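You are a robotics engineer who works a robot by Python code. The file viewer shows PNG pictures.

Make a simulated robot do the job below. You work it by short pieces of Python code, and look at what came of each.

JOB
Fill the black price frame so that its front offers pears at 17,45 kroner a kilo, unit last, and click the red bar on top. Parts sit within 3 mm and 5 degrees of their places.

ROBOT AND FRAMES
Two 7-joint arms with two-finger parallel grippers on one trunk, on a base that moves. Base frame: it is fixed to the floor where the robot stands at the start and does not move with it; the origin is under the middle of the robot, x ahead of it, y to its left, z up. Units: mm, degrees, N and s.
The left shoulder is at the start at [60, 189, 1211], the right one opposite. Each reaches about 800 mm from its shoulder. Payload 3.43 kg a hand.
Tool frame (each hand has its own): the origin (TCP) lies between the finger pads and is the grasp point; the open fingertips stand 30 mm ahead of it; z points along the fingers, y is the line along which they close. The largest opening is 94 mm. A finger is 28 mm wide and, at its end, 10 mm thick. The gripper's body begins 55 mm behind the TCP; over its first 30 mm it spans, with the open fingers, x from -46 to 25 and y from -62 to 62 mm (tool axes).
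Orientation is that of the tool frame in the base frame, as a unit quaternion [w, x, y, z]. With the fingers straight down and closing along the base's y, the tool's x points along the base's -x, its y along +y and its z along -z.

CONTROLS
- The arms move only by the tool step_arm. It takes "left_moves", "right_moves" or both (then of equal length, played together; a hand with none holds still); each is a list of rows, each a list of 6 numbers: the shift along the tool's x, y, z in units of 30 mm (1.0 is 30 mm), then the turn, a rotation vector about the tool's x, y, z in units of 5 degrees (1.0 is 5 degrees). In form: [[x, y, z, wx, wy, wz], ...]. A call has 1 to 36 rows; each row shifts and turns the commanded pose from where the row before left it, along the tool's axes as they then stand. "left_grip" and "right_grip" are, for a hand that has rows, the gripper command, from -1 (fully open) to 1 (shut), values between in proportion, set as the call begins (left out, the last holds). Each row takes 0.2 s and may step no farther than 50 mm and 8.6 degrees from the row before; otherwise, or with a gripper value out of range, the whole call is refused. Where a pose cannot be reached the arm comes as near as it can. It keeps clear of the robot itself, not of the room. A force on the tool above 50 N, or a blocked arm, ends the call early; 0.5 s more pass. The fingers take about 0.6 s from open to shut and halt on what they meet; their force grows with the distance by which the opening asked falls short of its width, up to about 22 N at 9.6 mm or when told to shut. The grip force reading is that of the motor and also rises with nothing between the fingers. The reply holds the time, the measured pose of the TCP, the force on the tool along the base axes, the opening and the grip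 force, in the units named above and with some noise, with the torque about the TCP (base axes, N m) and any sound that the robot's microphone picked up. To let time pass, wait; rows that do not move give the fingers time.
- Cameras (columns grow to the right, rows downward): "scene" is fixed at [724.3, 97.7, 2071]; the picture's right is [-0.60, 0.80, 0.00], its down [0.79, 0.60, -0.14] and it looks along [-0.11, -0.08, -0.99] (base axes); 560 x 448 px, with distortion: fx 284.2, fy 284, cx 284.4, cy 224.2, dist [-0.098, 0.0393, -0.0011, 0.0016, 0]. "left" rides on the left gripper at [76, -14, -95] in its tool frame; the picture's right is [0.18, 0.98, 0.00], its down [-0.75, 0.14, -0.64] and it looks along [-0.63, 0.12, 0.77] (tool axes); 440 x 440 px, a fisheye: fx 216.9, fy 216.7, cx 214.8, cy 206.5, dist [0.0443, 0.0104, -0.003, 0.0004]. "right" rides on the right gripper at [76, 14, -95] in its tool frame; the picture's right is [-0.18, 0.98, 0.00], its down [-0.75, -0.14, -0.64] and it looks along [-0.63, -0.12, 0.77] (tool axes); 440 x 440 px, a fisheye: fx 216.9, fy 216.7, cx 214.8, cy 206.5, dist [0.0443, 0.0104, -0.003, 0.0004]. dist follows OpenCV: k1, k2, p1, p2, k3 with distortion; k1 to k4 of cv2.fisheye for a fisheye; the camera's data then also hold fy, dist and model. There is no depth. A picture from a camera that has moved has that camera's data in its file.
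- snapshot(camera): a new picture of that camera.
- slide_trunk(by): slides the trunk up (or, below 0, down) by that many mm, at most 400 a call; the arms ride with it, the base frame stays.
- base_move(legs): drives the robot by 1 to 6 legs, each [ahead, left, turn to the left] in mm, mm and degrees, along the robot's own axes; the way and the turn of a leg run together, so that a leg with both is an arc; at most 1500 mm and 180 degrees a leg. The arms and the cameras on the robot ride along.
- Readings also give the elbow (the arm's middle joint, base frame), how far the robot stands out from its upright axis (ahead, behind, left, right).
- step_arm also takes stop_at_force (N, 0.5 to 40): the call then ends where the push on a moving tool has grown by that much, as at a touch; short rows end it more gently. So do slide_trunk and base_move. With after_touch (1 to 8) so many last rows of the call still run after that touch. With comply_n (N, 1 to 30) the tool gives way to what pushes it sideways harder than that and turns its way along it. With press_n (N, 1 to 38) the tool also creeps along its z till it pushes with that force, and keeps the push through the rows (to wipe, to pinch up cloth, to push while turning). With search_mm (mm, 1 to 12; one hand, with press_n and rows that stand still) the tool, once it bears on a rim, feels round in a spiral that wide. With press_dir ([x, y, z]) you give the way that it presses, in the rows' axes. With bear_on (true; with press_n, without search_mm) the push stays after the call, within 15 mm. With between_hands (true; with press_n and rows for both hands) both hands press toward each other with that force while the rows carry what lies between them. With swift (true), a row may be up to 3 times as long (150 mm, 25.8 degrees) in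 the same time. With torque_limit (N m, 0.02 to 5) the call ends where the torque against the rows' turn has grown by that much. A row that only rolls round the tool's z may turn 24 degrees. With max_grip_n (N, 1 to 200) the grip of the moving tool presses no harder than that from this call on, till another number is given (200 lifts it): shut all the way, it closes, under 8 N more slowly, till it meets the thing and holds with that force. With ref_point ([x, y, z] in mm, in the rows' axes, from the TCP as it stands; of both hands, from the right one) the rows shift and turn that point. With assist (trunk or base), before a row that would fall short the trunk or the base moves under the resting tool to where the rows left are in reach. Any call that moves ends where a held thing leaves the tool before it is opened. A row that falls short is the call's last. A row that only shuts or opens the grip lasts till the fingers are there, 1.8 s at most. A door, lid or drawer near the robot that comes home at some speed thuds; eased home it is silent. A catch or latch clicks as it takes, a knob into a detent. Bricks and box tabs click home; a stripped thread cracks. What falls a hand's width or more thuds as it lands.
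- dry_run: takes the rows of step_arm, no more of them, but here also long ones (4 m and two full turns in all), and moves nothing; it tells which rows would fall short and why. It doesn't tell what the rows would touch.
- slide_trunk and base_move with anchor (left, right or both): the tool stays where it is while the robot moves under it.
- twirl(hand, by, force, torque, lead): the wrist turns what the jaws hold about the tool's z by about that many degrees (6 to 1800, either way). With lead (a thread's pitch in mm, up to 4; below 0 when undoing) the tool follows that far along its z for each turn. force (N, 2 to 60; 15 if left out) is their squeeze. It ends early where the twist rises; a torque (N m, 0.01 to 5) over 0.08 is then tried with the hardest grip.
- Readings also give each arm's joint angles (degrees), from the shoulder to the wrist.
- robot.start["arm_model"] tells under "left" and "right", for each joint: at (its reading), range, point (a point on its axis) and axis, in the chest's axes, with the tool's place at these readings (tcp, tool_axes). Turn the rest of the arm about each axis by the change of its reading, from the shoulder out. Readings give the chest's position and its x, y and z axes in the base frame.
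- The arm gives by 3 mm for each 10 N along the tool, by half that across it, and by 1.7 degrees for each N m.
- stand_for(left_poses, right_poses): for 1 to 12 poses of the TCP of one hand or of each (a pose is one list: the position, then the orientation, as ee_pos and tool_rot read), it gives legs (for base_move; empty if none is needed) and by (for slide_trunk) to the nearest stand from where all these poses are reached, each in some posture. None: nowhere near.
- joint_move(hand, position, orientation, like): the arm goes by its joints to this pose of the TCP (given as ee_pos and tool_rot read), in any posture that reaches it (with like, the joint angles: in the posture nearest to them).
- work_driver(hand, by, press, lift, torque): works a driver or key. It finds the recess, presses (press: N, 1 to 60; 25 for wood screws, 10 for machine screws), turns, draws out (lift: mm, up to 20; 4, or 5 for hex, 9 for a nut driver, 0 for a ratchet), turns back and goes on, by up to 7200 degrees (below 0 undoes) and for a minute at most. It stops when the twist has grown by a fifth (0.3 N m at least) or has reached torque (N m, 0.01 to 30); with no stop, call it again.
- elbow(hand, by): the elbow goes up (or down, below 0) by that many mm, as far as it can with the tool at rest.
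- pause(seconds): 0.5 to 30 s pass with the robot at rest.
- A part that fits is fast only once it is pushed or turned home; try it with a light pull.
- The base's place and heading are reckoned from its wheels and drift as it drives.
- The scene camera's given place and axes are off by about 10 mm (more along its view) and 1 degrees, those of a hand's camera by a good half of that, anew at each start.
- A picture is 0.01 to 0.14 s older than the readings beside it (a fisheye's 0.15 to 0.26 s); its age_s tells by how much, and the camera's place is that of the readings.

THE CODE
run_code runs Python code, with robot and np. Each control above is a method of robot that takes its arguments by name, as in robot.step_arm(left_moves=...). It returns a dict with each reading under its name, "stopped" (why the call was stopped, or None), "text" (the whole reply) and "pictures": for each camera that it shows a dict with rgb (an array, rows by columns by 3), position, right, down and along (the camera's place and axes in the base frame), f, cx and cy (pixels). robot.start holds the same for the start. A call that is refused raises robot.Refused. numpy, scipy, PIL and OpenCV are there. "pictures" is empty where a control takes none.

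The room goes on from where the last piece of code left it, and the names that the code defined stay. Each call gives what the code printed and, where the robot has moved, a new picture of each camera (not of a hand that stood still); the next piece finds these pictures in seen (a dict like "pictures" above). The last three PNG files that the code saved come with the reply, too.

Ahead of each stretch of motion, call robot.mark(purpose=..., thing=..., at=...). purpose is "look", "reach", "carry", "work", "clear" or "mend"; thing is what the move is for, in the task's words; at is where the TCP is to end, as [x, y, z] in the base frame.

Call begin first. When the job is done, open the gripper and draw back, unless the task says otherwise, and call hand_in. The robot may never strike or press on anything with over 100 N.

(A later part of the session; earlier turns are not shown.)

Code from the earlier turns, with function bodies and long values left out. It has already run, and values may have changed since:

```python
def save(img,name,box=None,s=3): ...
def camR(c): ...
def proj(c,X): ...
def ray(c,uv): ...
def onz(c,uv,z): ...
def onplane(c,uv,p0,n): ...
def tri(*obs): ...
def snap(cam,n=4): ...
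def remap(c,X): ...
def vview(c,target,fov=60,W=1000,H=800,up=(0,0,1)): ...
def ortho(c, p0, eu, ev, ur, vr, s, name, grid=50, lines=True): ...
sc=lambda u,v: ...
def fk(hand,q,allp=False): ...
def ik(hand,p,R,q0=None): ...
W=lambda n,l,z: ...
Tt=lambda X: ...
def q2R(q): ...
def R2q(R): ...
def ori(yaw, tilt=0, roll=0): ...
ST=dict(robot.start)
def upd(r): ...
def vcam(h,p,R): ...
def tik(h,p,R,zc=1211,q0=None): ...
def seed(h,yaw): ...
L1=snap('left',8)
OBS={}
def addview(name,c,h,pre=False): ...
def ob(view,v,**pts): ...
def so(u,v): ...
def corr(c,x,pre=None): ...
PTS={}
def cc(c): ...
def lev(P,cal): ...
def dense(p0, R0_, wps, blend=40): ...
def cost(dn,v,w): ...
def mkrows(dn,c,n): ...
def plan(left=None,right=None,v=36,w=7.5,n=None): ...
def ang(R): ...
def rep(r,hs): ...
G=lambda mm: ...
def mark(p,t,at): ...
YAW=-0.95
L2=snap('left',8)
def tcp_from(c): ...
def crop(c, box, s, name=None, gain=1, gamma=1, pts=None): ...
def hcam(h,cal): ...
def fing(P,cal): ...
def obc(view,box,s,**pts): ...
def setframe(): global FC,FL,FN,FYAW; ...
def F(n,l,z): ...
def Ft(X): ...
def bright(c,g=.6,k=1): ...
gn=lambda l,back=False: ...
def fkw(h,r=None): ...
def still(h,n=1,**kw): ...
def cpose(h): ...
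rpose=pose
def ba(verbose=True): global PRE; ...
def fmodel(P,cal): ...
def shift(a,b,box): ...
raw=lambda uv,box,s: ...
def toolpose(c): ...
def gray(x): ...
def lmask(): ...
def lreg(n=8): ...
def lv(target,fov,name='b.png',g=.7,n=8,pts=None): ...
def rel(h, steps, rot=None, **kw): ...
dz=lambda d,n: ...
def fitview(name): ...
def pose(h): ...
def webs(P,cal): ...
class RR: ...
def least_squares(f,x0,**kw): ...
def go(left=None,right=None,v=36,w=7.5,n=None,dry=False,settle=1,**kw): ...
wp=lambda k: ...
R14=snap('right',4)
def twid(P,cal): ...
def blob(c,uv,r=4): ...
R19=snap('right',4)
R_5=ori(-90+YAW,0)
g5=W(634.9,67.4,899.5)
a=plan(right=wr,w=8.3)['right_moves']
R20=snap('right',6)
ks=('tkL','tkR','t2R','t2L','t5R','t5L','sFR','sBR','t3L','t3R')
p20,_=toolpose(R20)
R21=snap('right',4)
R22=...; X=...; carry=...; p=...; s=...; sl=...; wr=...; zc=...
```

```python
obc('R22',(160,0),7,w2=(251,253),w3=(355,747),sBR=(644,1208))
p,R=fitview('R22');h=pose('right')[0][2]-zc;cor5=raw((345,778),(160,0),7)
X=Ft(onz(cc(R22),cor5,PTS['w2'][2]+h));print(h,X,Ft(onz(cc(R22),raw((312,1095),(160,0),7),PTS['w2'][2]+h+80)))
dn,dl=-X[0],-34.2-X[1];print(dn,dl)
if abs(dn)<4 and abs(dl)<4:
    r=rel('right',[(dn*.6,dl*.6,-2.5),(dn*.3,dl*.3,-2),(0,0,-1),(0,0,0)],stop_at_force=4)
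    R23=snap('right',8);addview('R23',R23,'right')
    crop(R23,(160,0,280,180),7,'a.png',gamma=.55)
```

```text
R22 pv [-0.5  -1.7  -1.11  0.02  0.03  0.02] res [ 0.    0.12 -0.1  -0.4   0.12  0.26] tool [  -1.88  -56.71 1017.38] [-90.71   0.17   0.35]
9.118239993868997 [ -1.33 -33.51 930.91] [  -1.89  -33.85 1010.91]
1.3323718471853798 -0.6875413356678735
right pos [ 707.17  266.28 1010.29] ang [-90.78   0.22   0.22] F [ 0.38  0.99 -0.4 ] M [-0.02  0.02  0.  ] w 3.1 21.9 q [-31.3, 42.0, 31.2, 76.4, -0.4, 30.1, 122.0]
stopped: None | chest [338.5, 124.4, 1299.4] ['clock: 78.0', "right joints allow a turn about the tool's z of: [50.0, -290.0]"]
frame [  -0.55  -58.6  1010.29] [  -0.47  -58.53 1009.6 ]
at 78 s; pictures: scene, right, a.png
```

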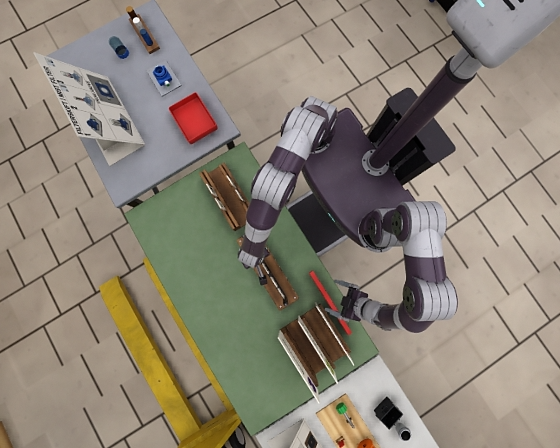

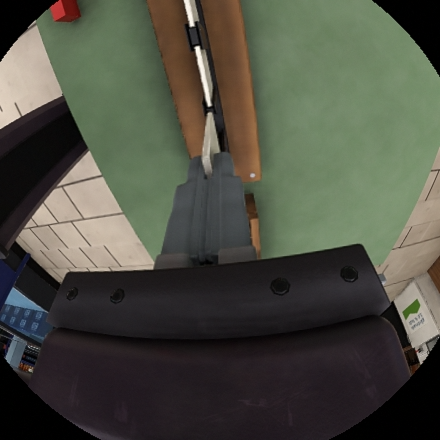

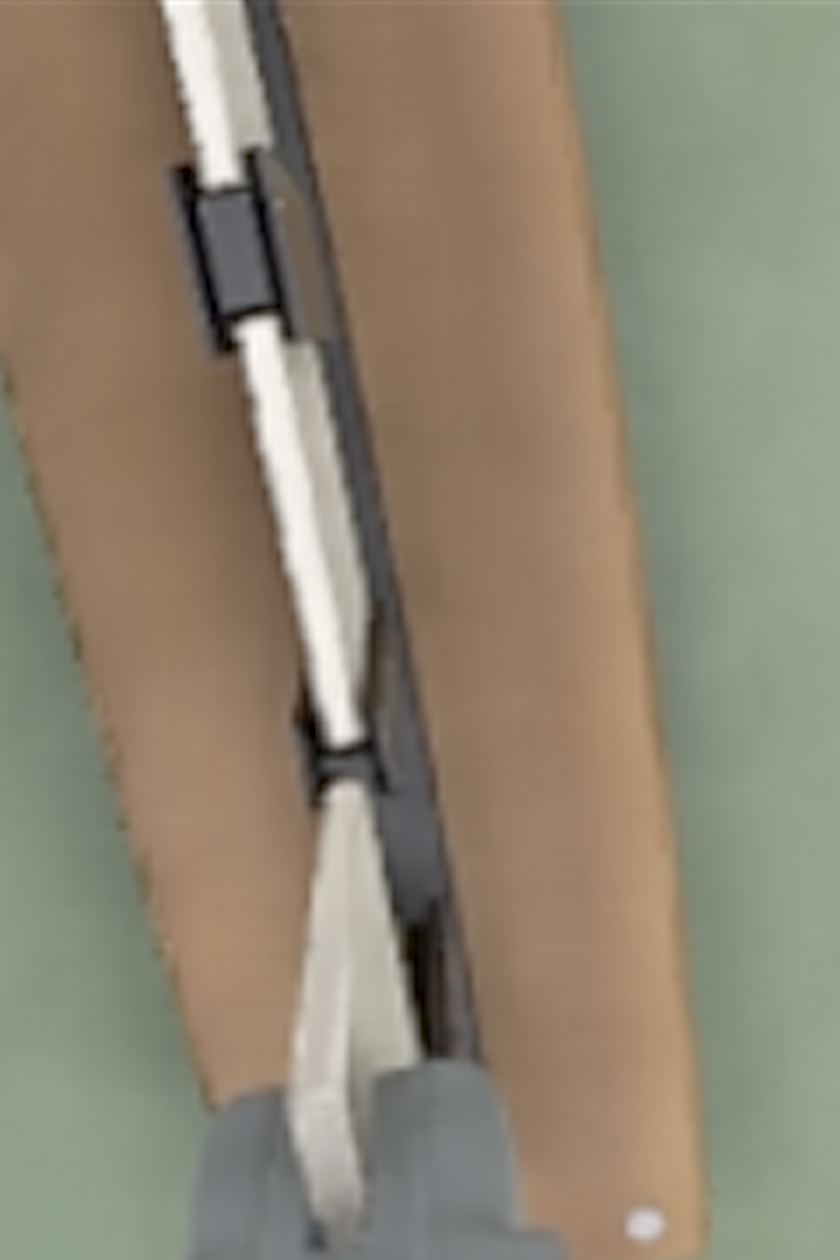

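```python
r=rel('right',[(.1,-.8,-.3)]+dz(1.3,4)+dz(3,1)+dz(4.5,15)+dz(3,1)+dz(1.5,6),stop_at_force=7)
R24=snap('right',4);addview('R24',R24,'right')
crop(R24,(150,0,280,190),6,'a.png',gamma=.55)
v7=lv(F(0,0,925),42)
```

```text
right pos [707.2  266.21 928.93] ang [-90.73   0.1    0.22] F [ 0.49  3.05 -0.3 ] M [ 0.04  0.03 -0.01] w 3.1 22.3 q [-31.1, 54.9, 32.1, 68.3, -0.4, 24.5, 121.7]
stopped: stopped in row 27 (right hand): the force on the tool changed by as much as was asked; the commanded pose now lies on the row's line, as far along as the tool got | chest [338.9, 125.0, 1299.4] ['clock: 84.0', "right joints allow a turn about the tool's z of: [50.0, -290.0]", "stopped in row 27 (right hand): the force on the tool changed by as much as was asked; the commanded pose now lies on the row's line, as far along as the tool got"]
frame [ -0.51 -58.68 928.93] [ -0.22 -59.18 928.2 ]
lreg [-0.85  0.18]
at 84 s; pictures: scene, right, a.png, b.png
```

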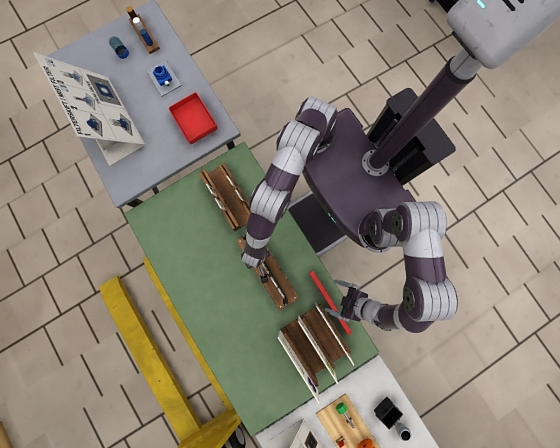

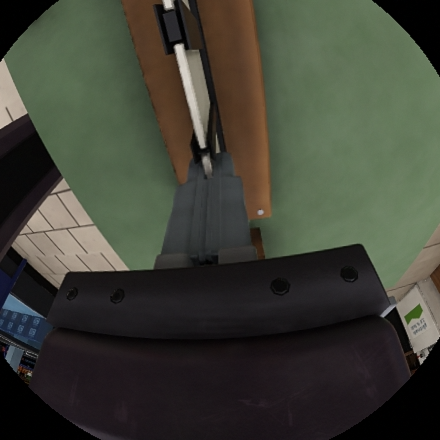

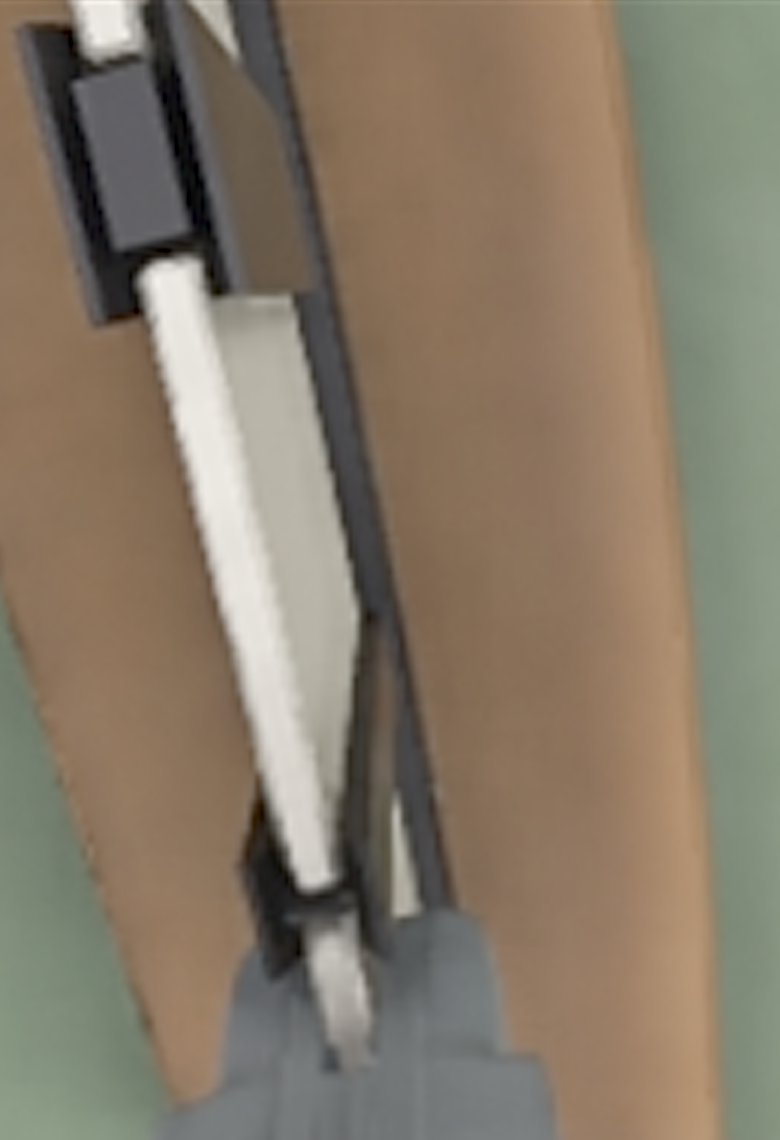

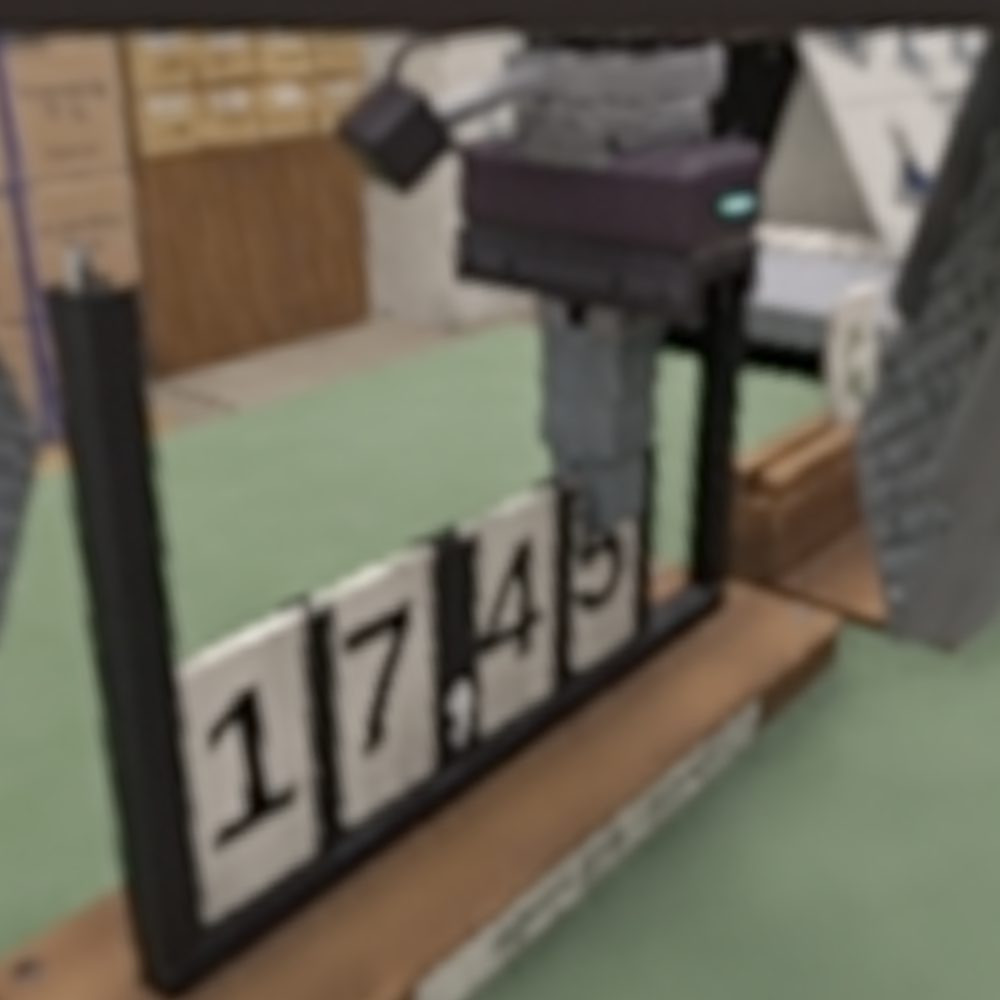

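```python
obc('R24',(150,0),6,w2=(132,156),w3=(321,912));OBS[('R24','sBR')]=blob(R24,proj(cc(R24),PTS['sBR']),5)
mark('clear','tile 5',F(0,-59,1000))
still('right',1,right_grip=G(36))
R_k=ori(-90+YAW,23);gk=W(723.8,-7.7-5,930.6-16)-30*R_k[:,2];print(Tt(gk))
mark('reach','tile pr. kg',gk)
p,R=pose('right')
wr=[(p+[0,0,50],R,0),(p+[0,0,165],None,70),(gk+[0,0,152],None,70),(gk+[0,0,70],R_k,0),(gk+[0,0,8],None)]
s,X,sl=dense(*pose('right'),wr);X=Ft(X);m=np.abs(X[:,1]+143)<40;print('over post',X[m,2].min())
r=carry('right',wr,17)
R25=snap('right',6);addview('R25',R25,'right');print(Tt(pose('right')[0]))
ks=('tkL','tkR','t2R','t2L','tsR','tsL','t3L','t3R')
crop(R25,(0,20,290,280),4,'b.png',gamma=.7,pts=proj(cc(R25),[PTS[k] for k in ks]));print({k:((proj(cc(R25),PTS[k])-(0,20))*4).round() for k in ks})
```

```text
right pos [707.09 264.4  928.75] ang [-90.77   0.19   0.16] F [ 0.01 -0.32 -0.8 ] M [-0.02  0.    0.  ] w 36.0 0.0 q [-31.1, 54.9, 32.1, 68.4, -0.4, 24.5, 121.8]
stopped: None | chest [338.5, 124.2, 1299.4] ['clock: 84.5', "right joints allow a turn about the tool's z of: [50.0, -290.0]"]
[723.99  -0.98 942.22]
over post 1092.8121598755104
right pos [724.28  -0.29 941.19] ang [-90.69  22.9   -0.09] F [ 0.02 -0.63  0.1 ] M [-0.04  0.01  0.  ] w 36.0 0.1 q [-5.8, 46.7, 43.3, 71.2, -49.1, 30.8, 141.2]
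stopped: None | chest [339.3, 124.6, 1300.5] ['clock: 89.0', "right joints allow a turn about the tool's z of: [40.0, -320.0]"]
frame [  19.03 -324.67  940.97] [  21.15 -325.18  941.4 ]
[724.28  -0.29 941.19]
{'tkL': array([878., 572.]), 'tkR': array([923., 749.]), 't2R': array([487., 633.]), 't2L': array([354., 484.]), 'tsR': array([622., 773.]), 'tsL': array([540., 690.]), 't3L': array([932., 802.]), 't3R': array([951., 876.])}
at 89 s; pictures: scene, right, b.png
```

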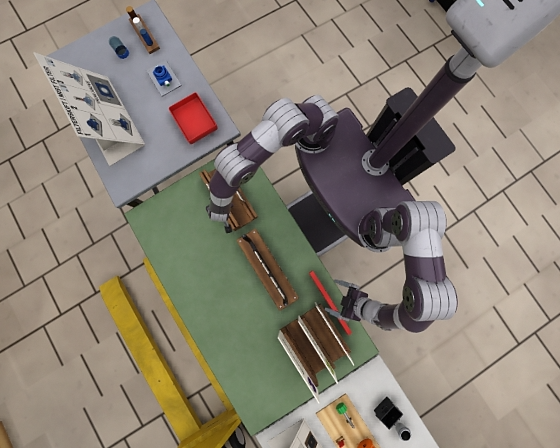

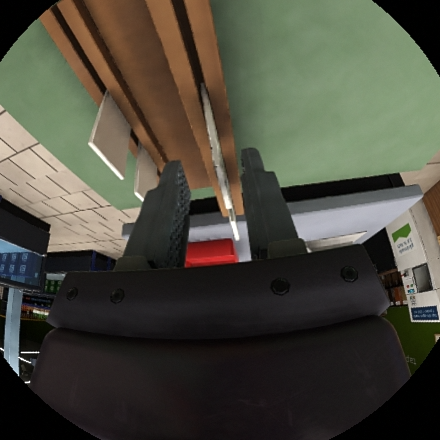

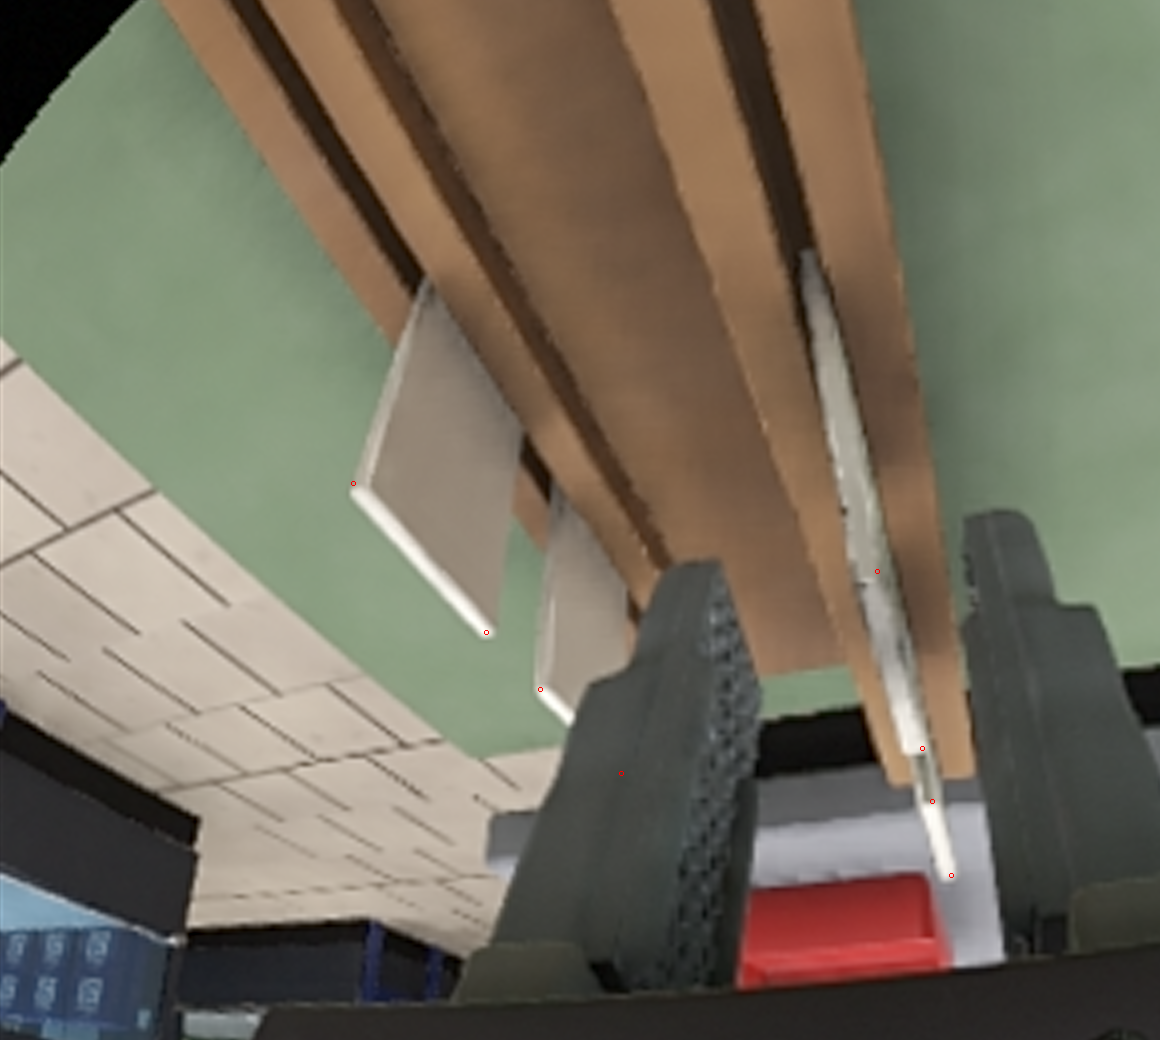

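```python
obc('R25',(0,20),4,t2L=(359,488),t2R=(488,635),tsL=(541,692),tkL=(875,581),tkR=(915,753),t3L=(929,803),t3R=(946,879))
p25,_=fitview('R25');print(Tt(p25))
r=still('right',2,right_grip=1)
R26=snap('right',4);addview('R26',R26,'right')
if 2<ST['right_width']<5 and np.linalg.norm(ST['right_ft_force'])<4:
    mark('carry','tile pr. kg',F(0,-105,930))
    p=Tt(pose('right')[0]);zck=1010.7+(p[2]-939.9);print(zck)
    wr=[(W(p[0],p[1],1045),None,55),(W(632,150,1040),None,60),(F(-68,-86,1036),None,45),(F(0,-90,zck+16),ori(-90+FYAW,22.9))]
    s,X,sl=dense(*pose('right'),wr);X=Ft(X);m=(X[:,1]<-96)&(X[:,1]>-195);print('clear of post',X[m,0].max())
    carry('right',wr,16)
    R27=snap('right',8);addview('R27',R27,'right')
    crop(R27,(150,0,280,180),7,'a.png',gamma=.55,pts=proj(cc(R27),[wp(k) for k in ('sBR','sFR','w3','w4')]))
    v7=lv(F(0,-100,960),26)
```

```text
R25 pv [ 0.32 -0.52 -2.34  0.04  0.12 -0.24] res [-0.21  0.11  0.06  0.12 -0.06 -0.03 -0.27 -0.17  0.76 -0.12 -0.38  0.41  0.2  -0.34] tool [  19.94 -322.43  941.52] [-90.52  22.84  -0.2 ]
[724.15   2.21 941.52]
right pos [723.98   0.13 941.52] ang [-90.74  22.97  -0.14] F [ 0.63  0.02 -0.3 ] M [-0.03  0.01  0.03] w 3.1 22.1 q [-5.9, 46.7, 43.3, 71.3, -49.1, 30.9, 141.2]
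stopped: None | chest [339.3, 124.5, 1300.5] ['clock: 89.8', "right joints allow a turn about the tool's z of: [40.0, -320.0]"]
1012.3215670818179
clear of post -55.495415426612524
right pos [ 708.21  235.71 1020.08] ang [-90.87  22.93   0.18] F [-1.15 -0.63 -0.5 ] M [ 0.   -0.01 -0.02] w 3.1 21.7 q [-36.2, 46.9, 31.2, 66.6, -23.5, 51.7, 144.1]
stopped: None | chest [338.0, 125.3, 1303.2] ['clock: 93.9', "right joints allow a turn about the tool's z of: [30.0, -310.0]"]
frame [   0.71  -89.15 1019.96] [   1.09  -89.16 1020.2 ]
lreg [-0.72  0.11]
at 94 s; pictures: scene, right, a.png, b.png
```

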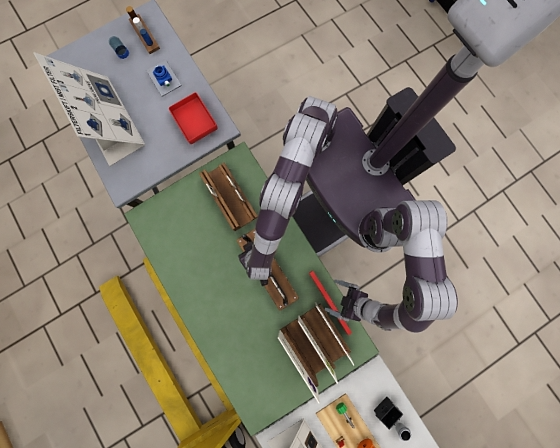

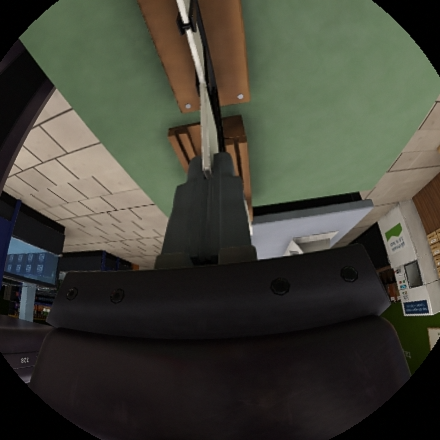

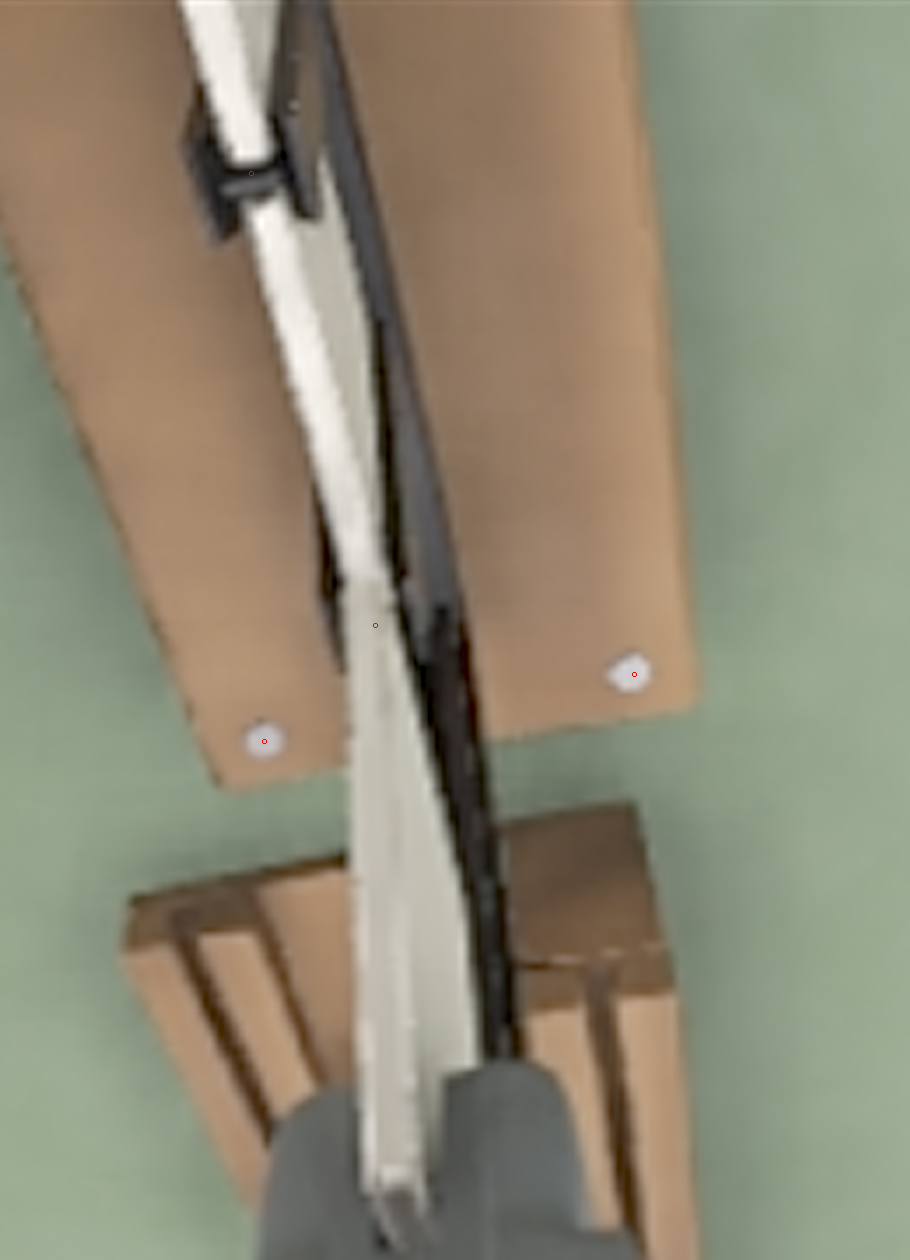

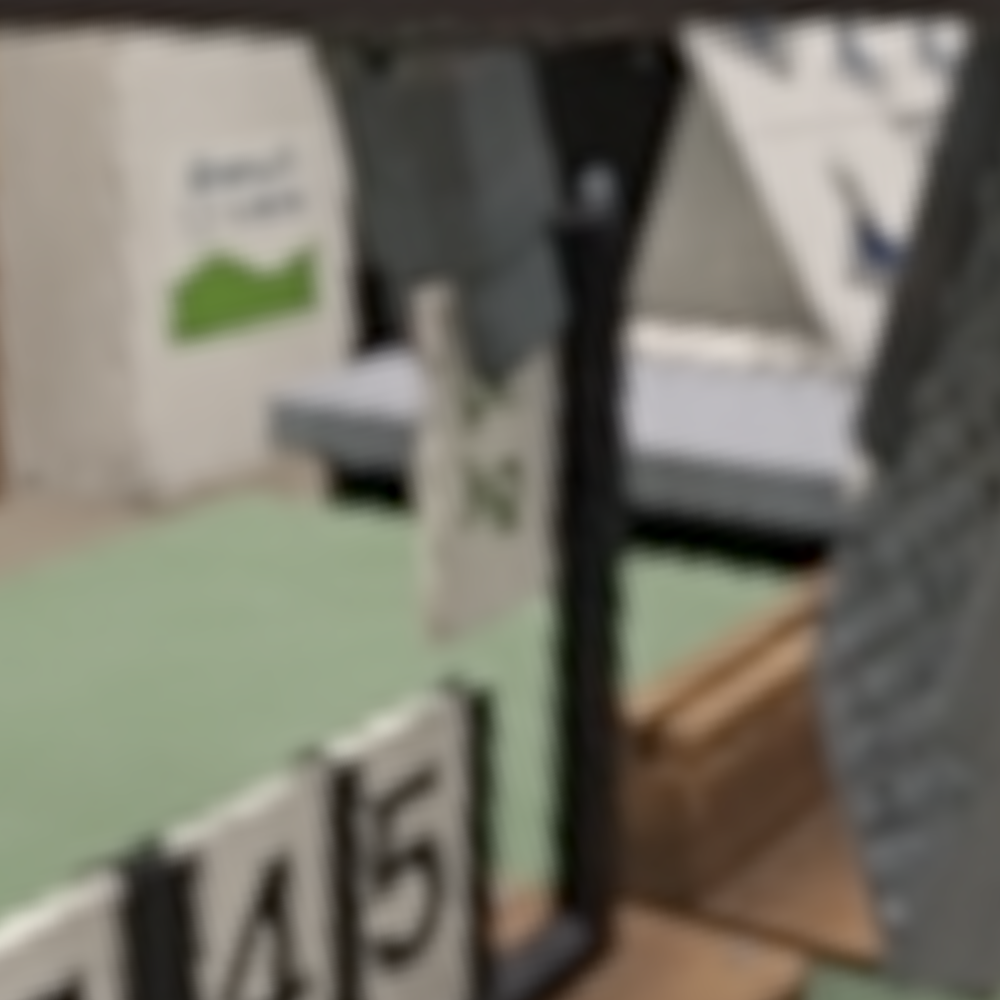

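```python
obc('R27',(150,0),7,w3=(251,185),sFR=(264,740),sBR=(630,673))
p,R=fitview('R27');h=pose('right')[0][2]-zck;cork=raw((365,580),(150,0),7);zw=PTS['w2'][2]
X=Ft(onz(cc(R27),cork,zw+h));Y=Ft(onz(cc(R27),raw((397,1175),(150,0),7),zw+h+80));print(h,X,Y,Ft(onz(cc(R27),raw((412,1243),(150,0),7),zw+h+80)))
dn,dl=-(X[0]+Y[0])/2,-87.7-X[1];print(dn,dl)
if abs(dn)<3 and -19<dl<-12:
    r=rel('right',[(dn*.6,dl*.25,-1.5),(dn*.4,dl*.25,-1.5),(0,dl*.17,-1),(0,dl*.13,-.8),(0,dl*.1,-.6),(0,dl*.07,-.5),(0,0,0)],stop_at_force=4)
    R28=snap('right',8);addview('R28',R28,'right')
    crop(R28,(150,0,280,180),7,'a.png',gamma=.55);v7=lv(F(0,-100,960),26)
```

```text
R27 pv [ 0.19  0.2  -1.93 -0.13  0.02  0.05] res [-0.04 -0.24 -0.1   0.16  0.16  0.23] tool [   1.1   -87.7  1021.25] [-90.92  23.06   0.23]
7.757666215174936 [  1.33 -74.25 929.55] [   0.97  -74.54 1009.55] [   0.29  -83.4  1009.55]
-1.1479513444903175 -13.454046632711751
right pos [ 707.3   221.99 1016.1 ] ang [-90.88  22.92   0.19] F [0.02 0.54 0.1 ] M [-0.   -0.02 -0.01] w 3.1 21.4 q [-35.0, 46.0, 32.5, 68.0, -24.7, 49.7, 144.2]
stopped: None | chest [338.0, 125.4, 1303.2] ['clock: 95.6', "right joints allow a turn about the tool's z of: [30.0, -310.0]"]
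frame [   0.17 -102.89 1016.1 ] [   0.74 -102.34 1015.6 ]
lreg [-0.71  0.11]
at 96 s; pictures: scene, right, a.png, b.png
```

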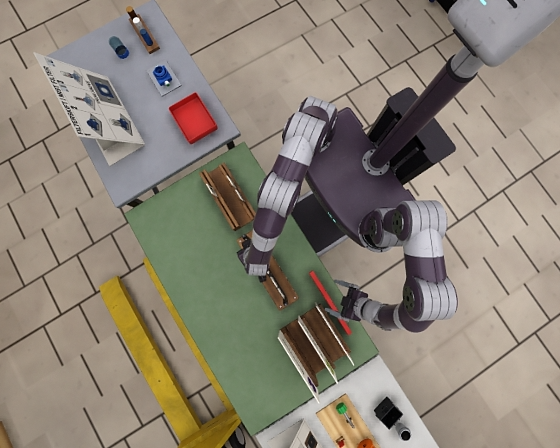

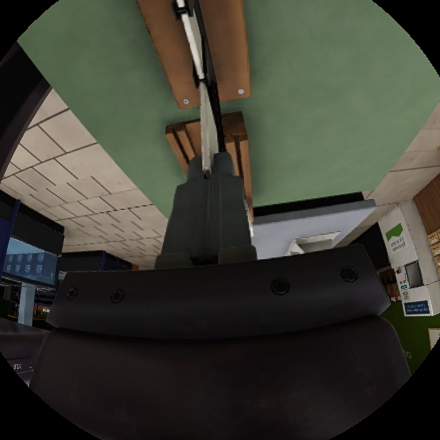

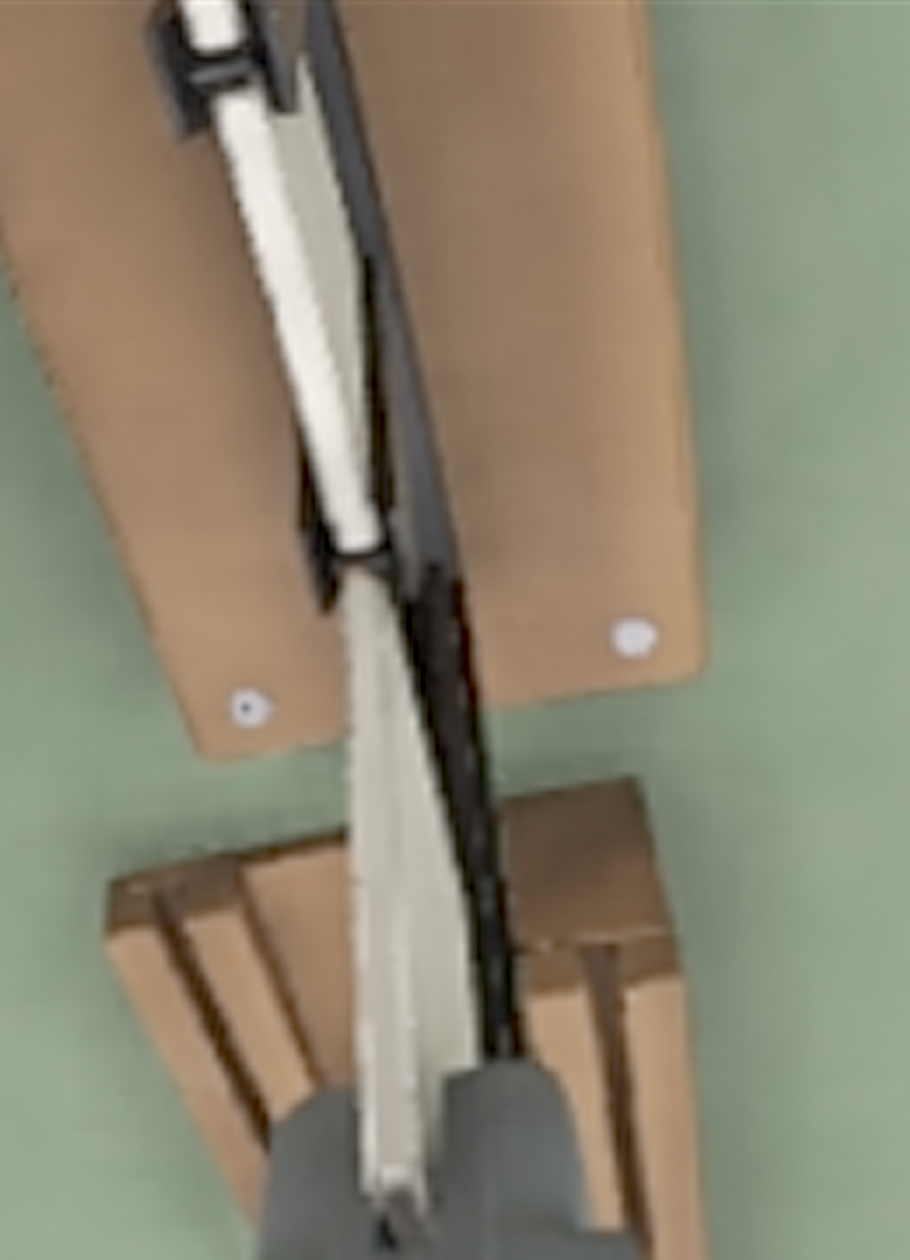

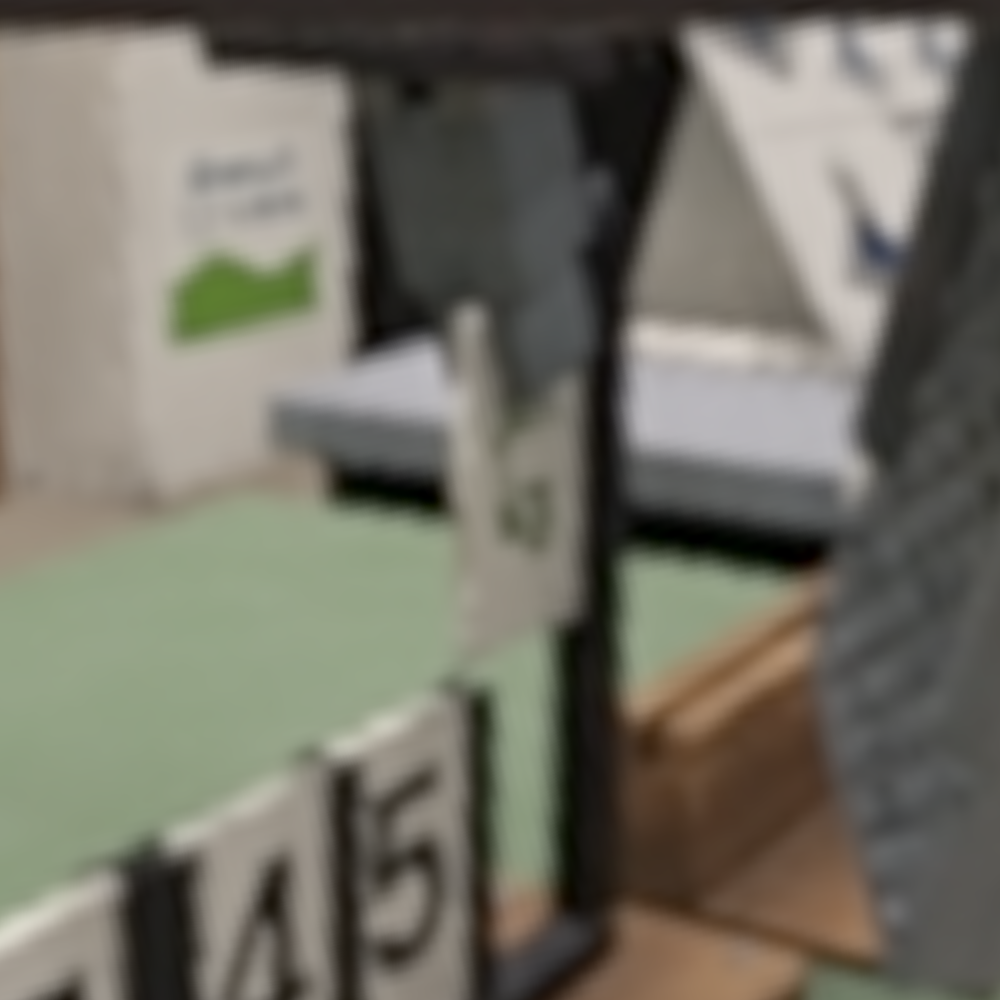

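```python
r=rel('right',[(-.1,-2,-.3),(0,-1.6,-.5)]+dz(1.3,5)+dz(3,1)+dz(4.5,15)+dz(3,1)+dz(1.5,6),stop_at_force=7)
R29=snap('right',4);addview('R29',R29,'right')
crop(R29,(110,0,280,190),6,'a.png',gamma=.55)
v7=lv(F(0,0,925),42)
```

```text
right pos [706.38 218.84 930.94] ang [-90.87  22.86   0.16] F [-0.15  1.86 -0.6 ] M [0.02 0.02 0.  ] w 3.1 21.8 q [-34.7, 59.5, 33.0, 59.3, -26.9, 44.8, 147.1]
stopped: stopped in row 30 (right hand): the force on the tool changed by as much as was asked; the commanded pose now lies on the row's line, as far along as the tool got | chest [338.4, 125.8, 1303.1] ['clock: 102.1', "right joints allow a turn about the tool's z of: [20.0, -320.0]", "stopped in row 30 (right hand): the force on the tool changed by as much as was asked; the commanded pose now lies on the row's line, as far along as the tool got"]
frame [  -0.71 -106.05  930.94] [  -0.39 -106.41  930.4 ]
lreg [-0.88  0.09]
at 102 s; pictures: scene, right, a.png, b.png
```

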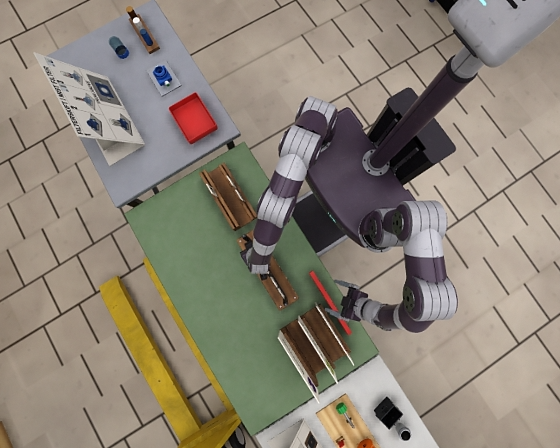

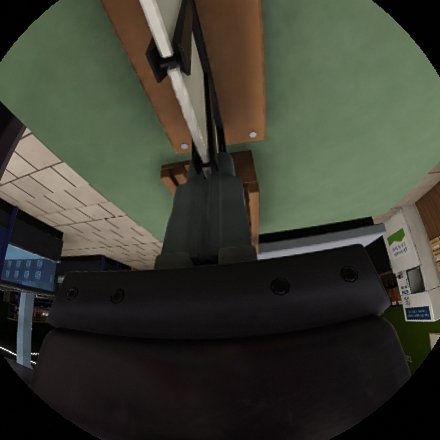

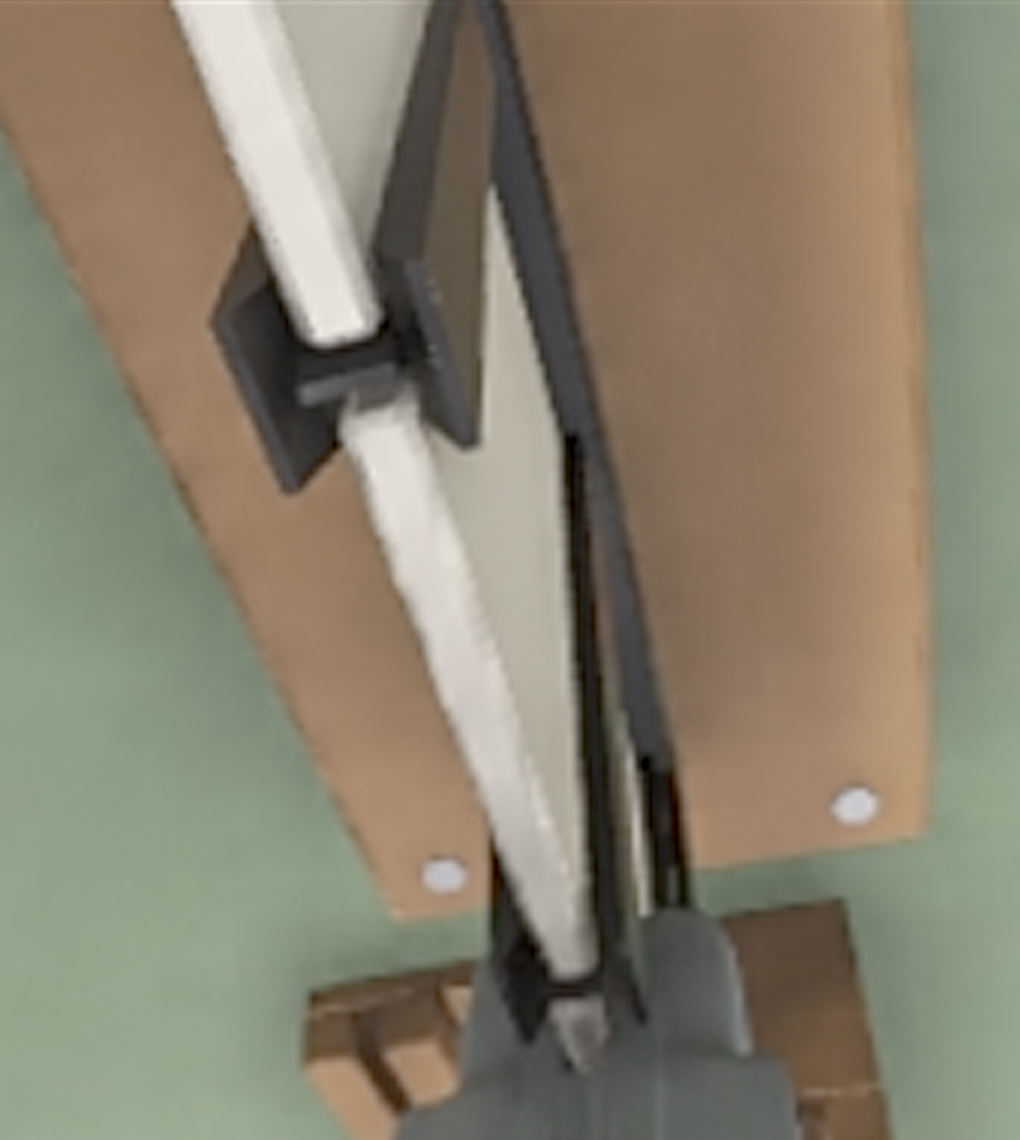

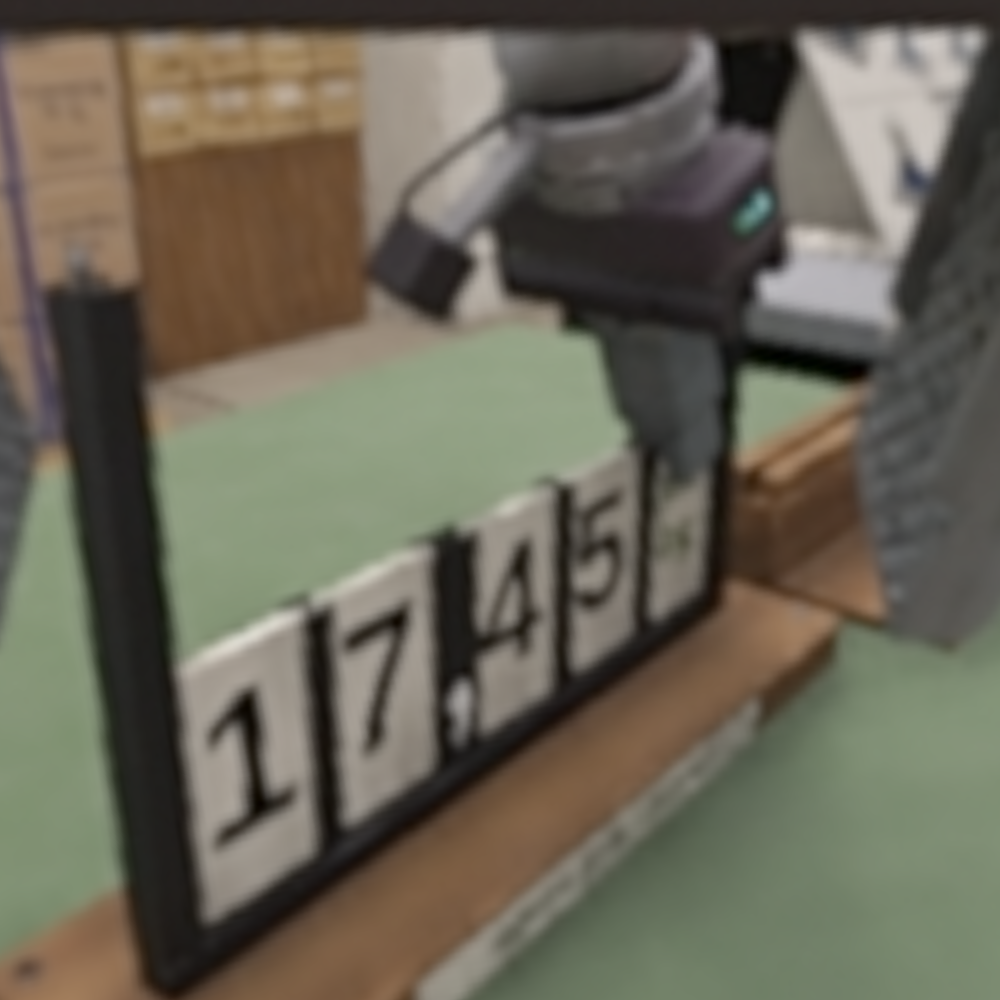

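```python
obc('R29',(110,0),6,w3=(347,381),sFR=(444,875),sBR=(855,805))
crop(L1,(260,0,440,200),6,'a.png',gamma=.8)
crop(L2,(160,0,440,240),4,'b.png',gamma=.8)
crop(R14,(140,50,400,290),4.5,'c.png',gamma=.8);
```

```text
at 102 s; pictures: a.png, b.png, c.png
```

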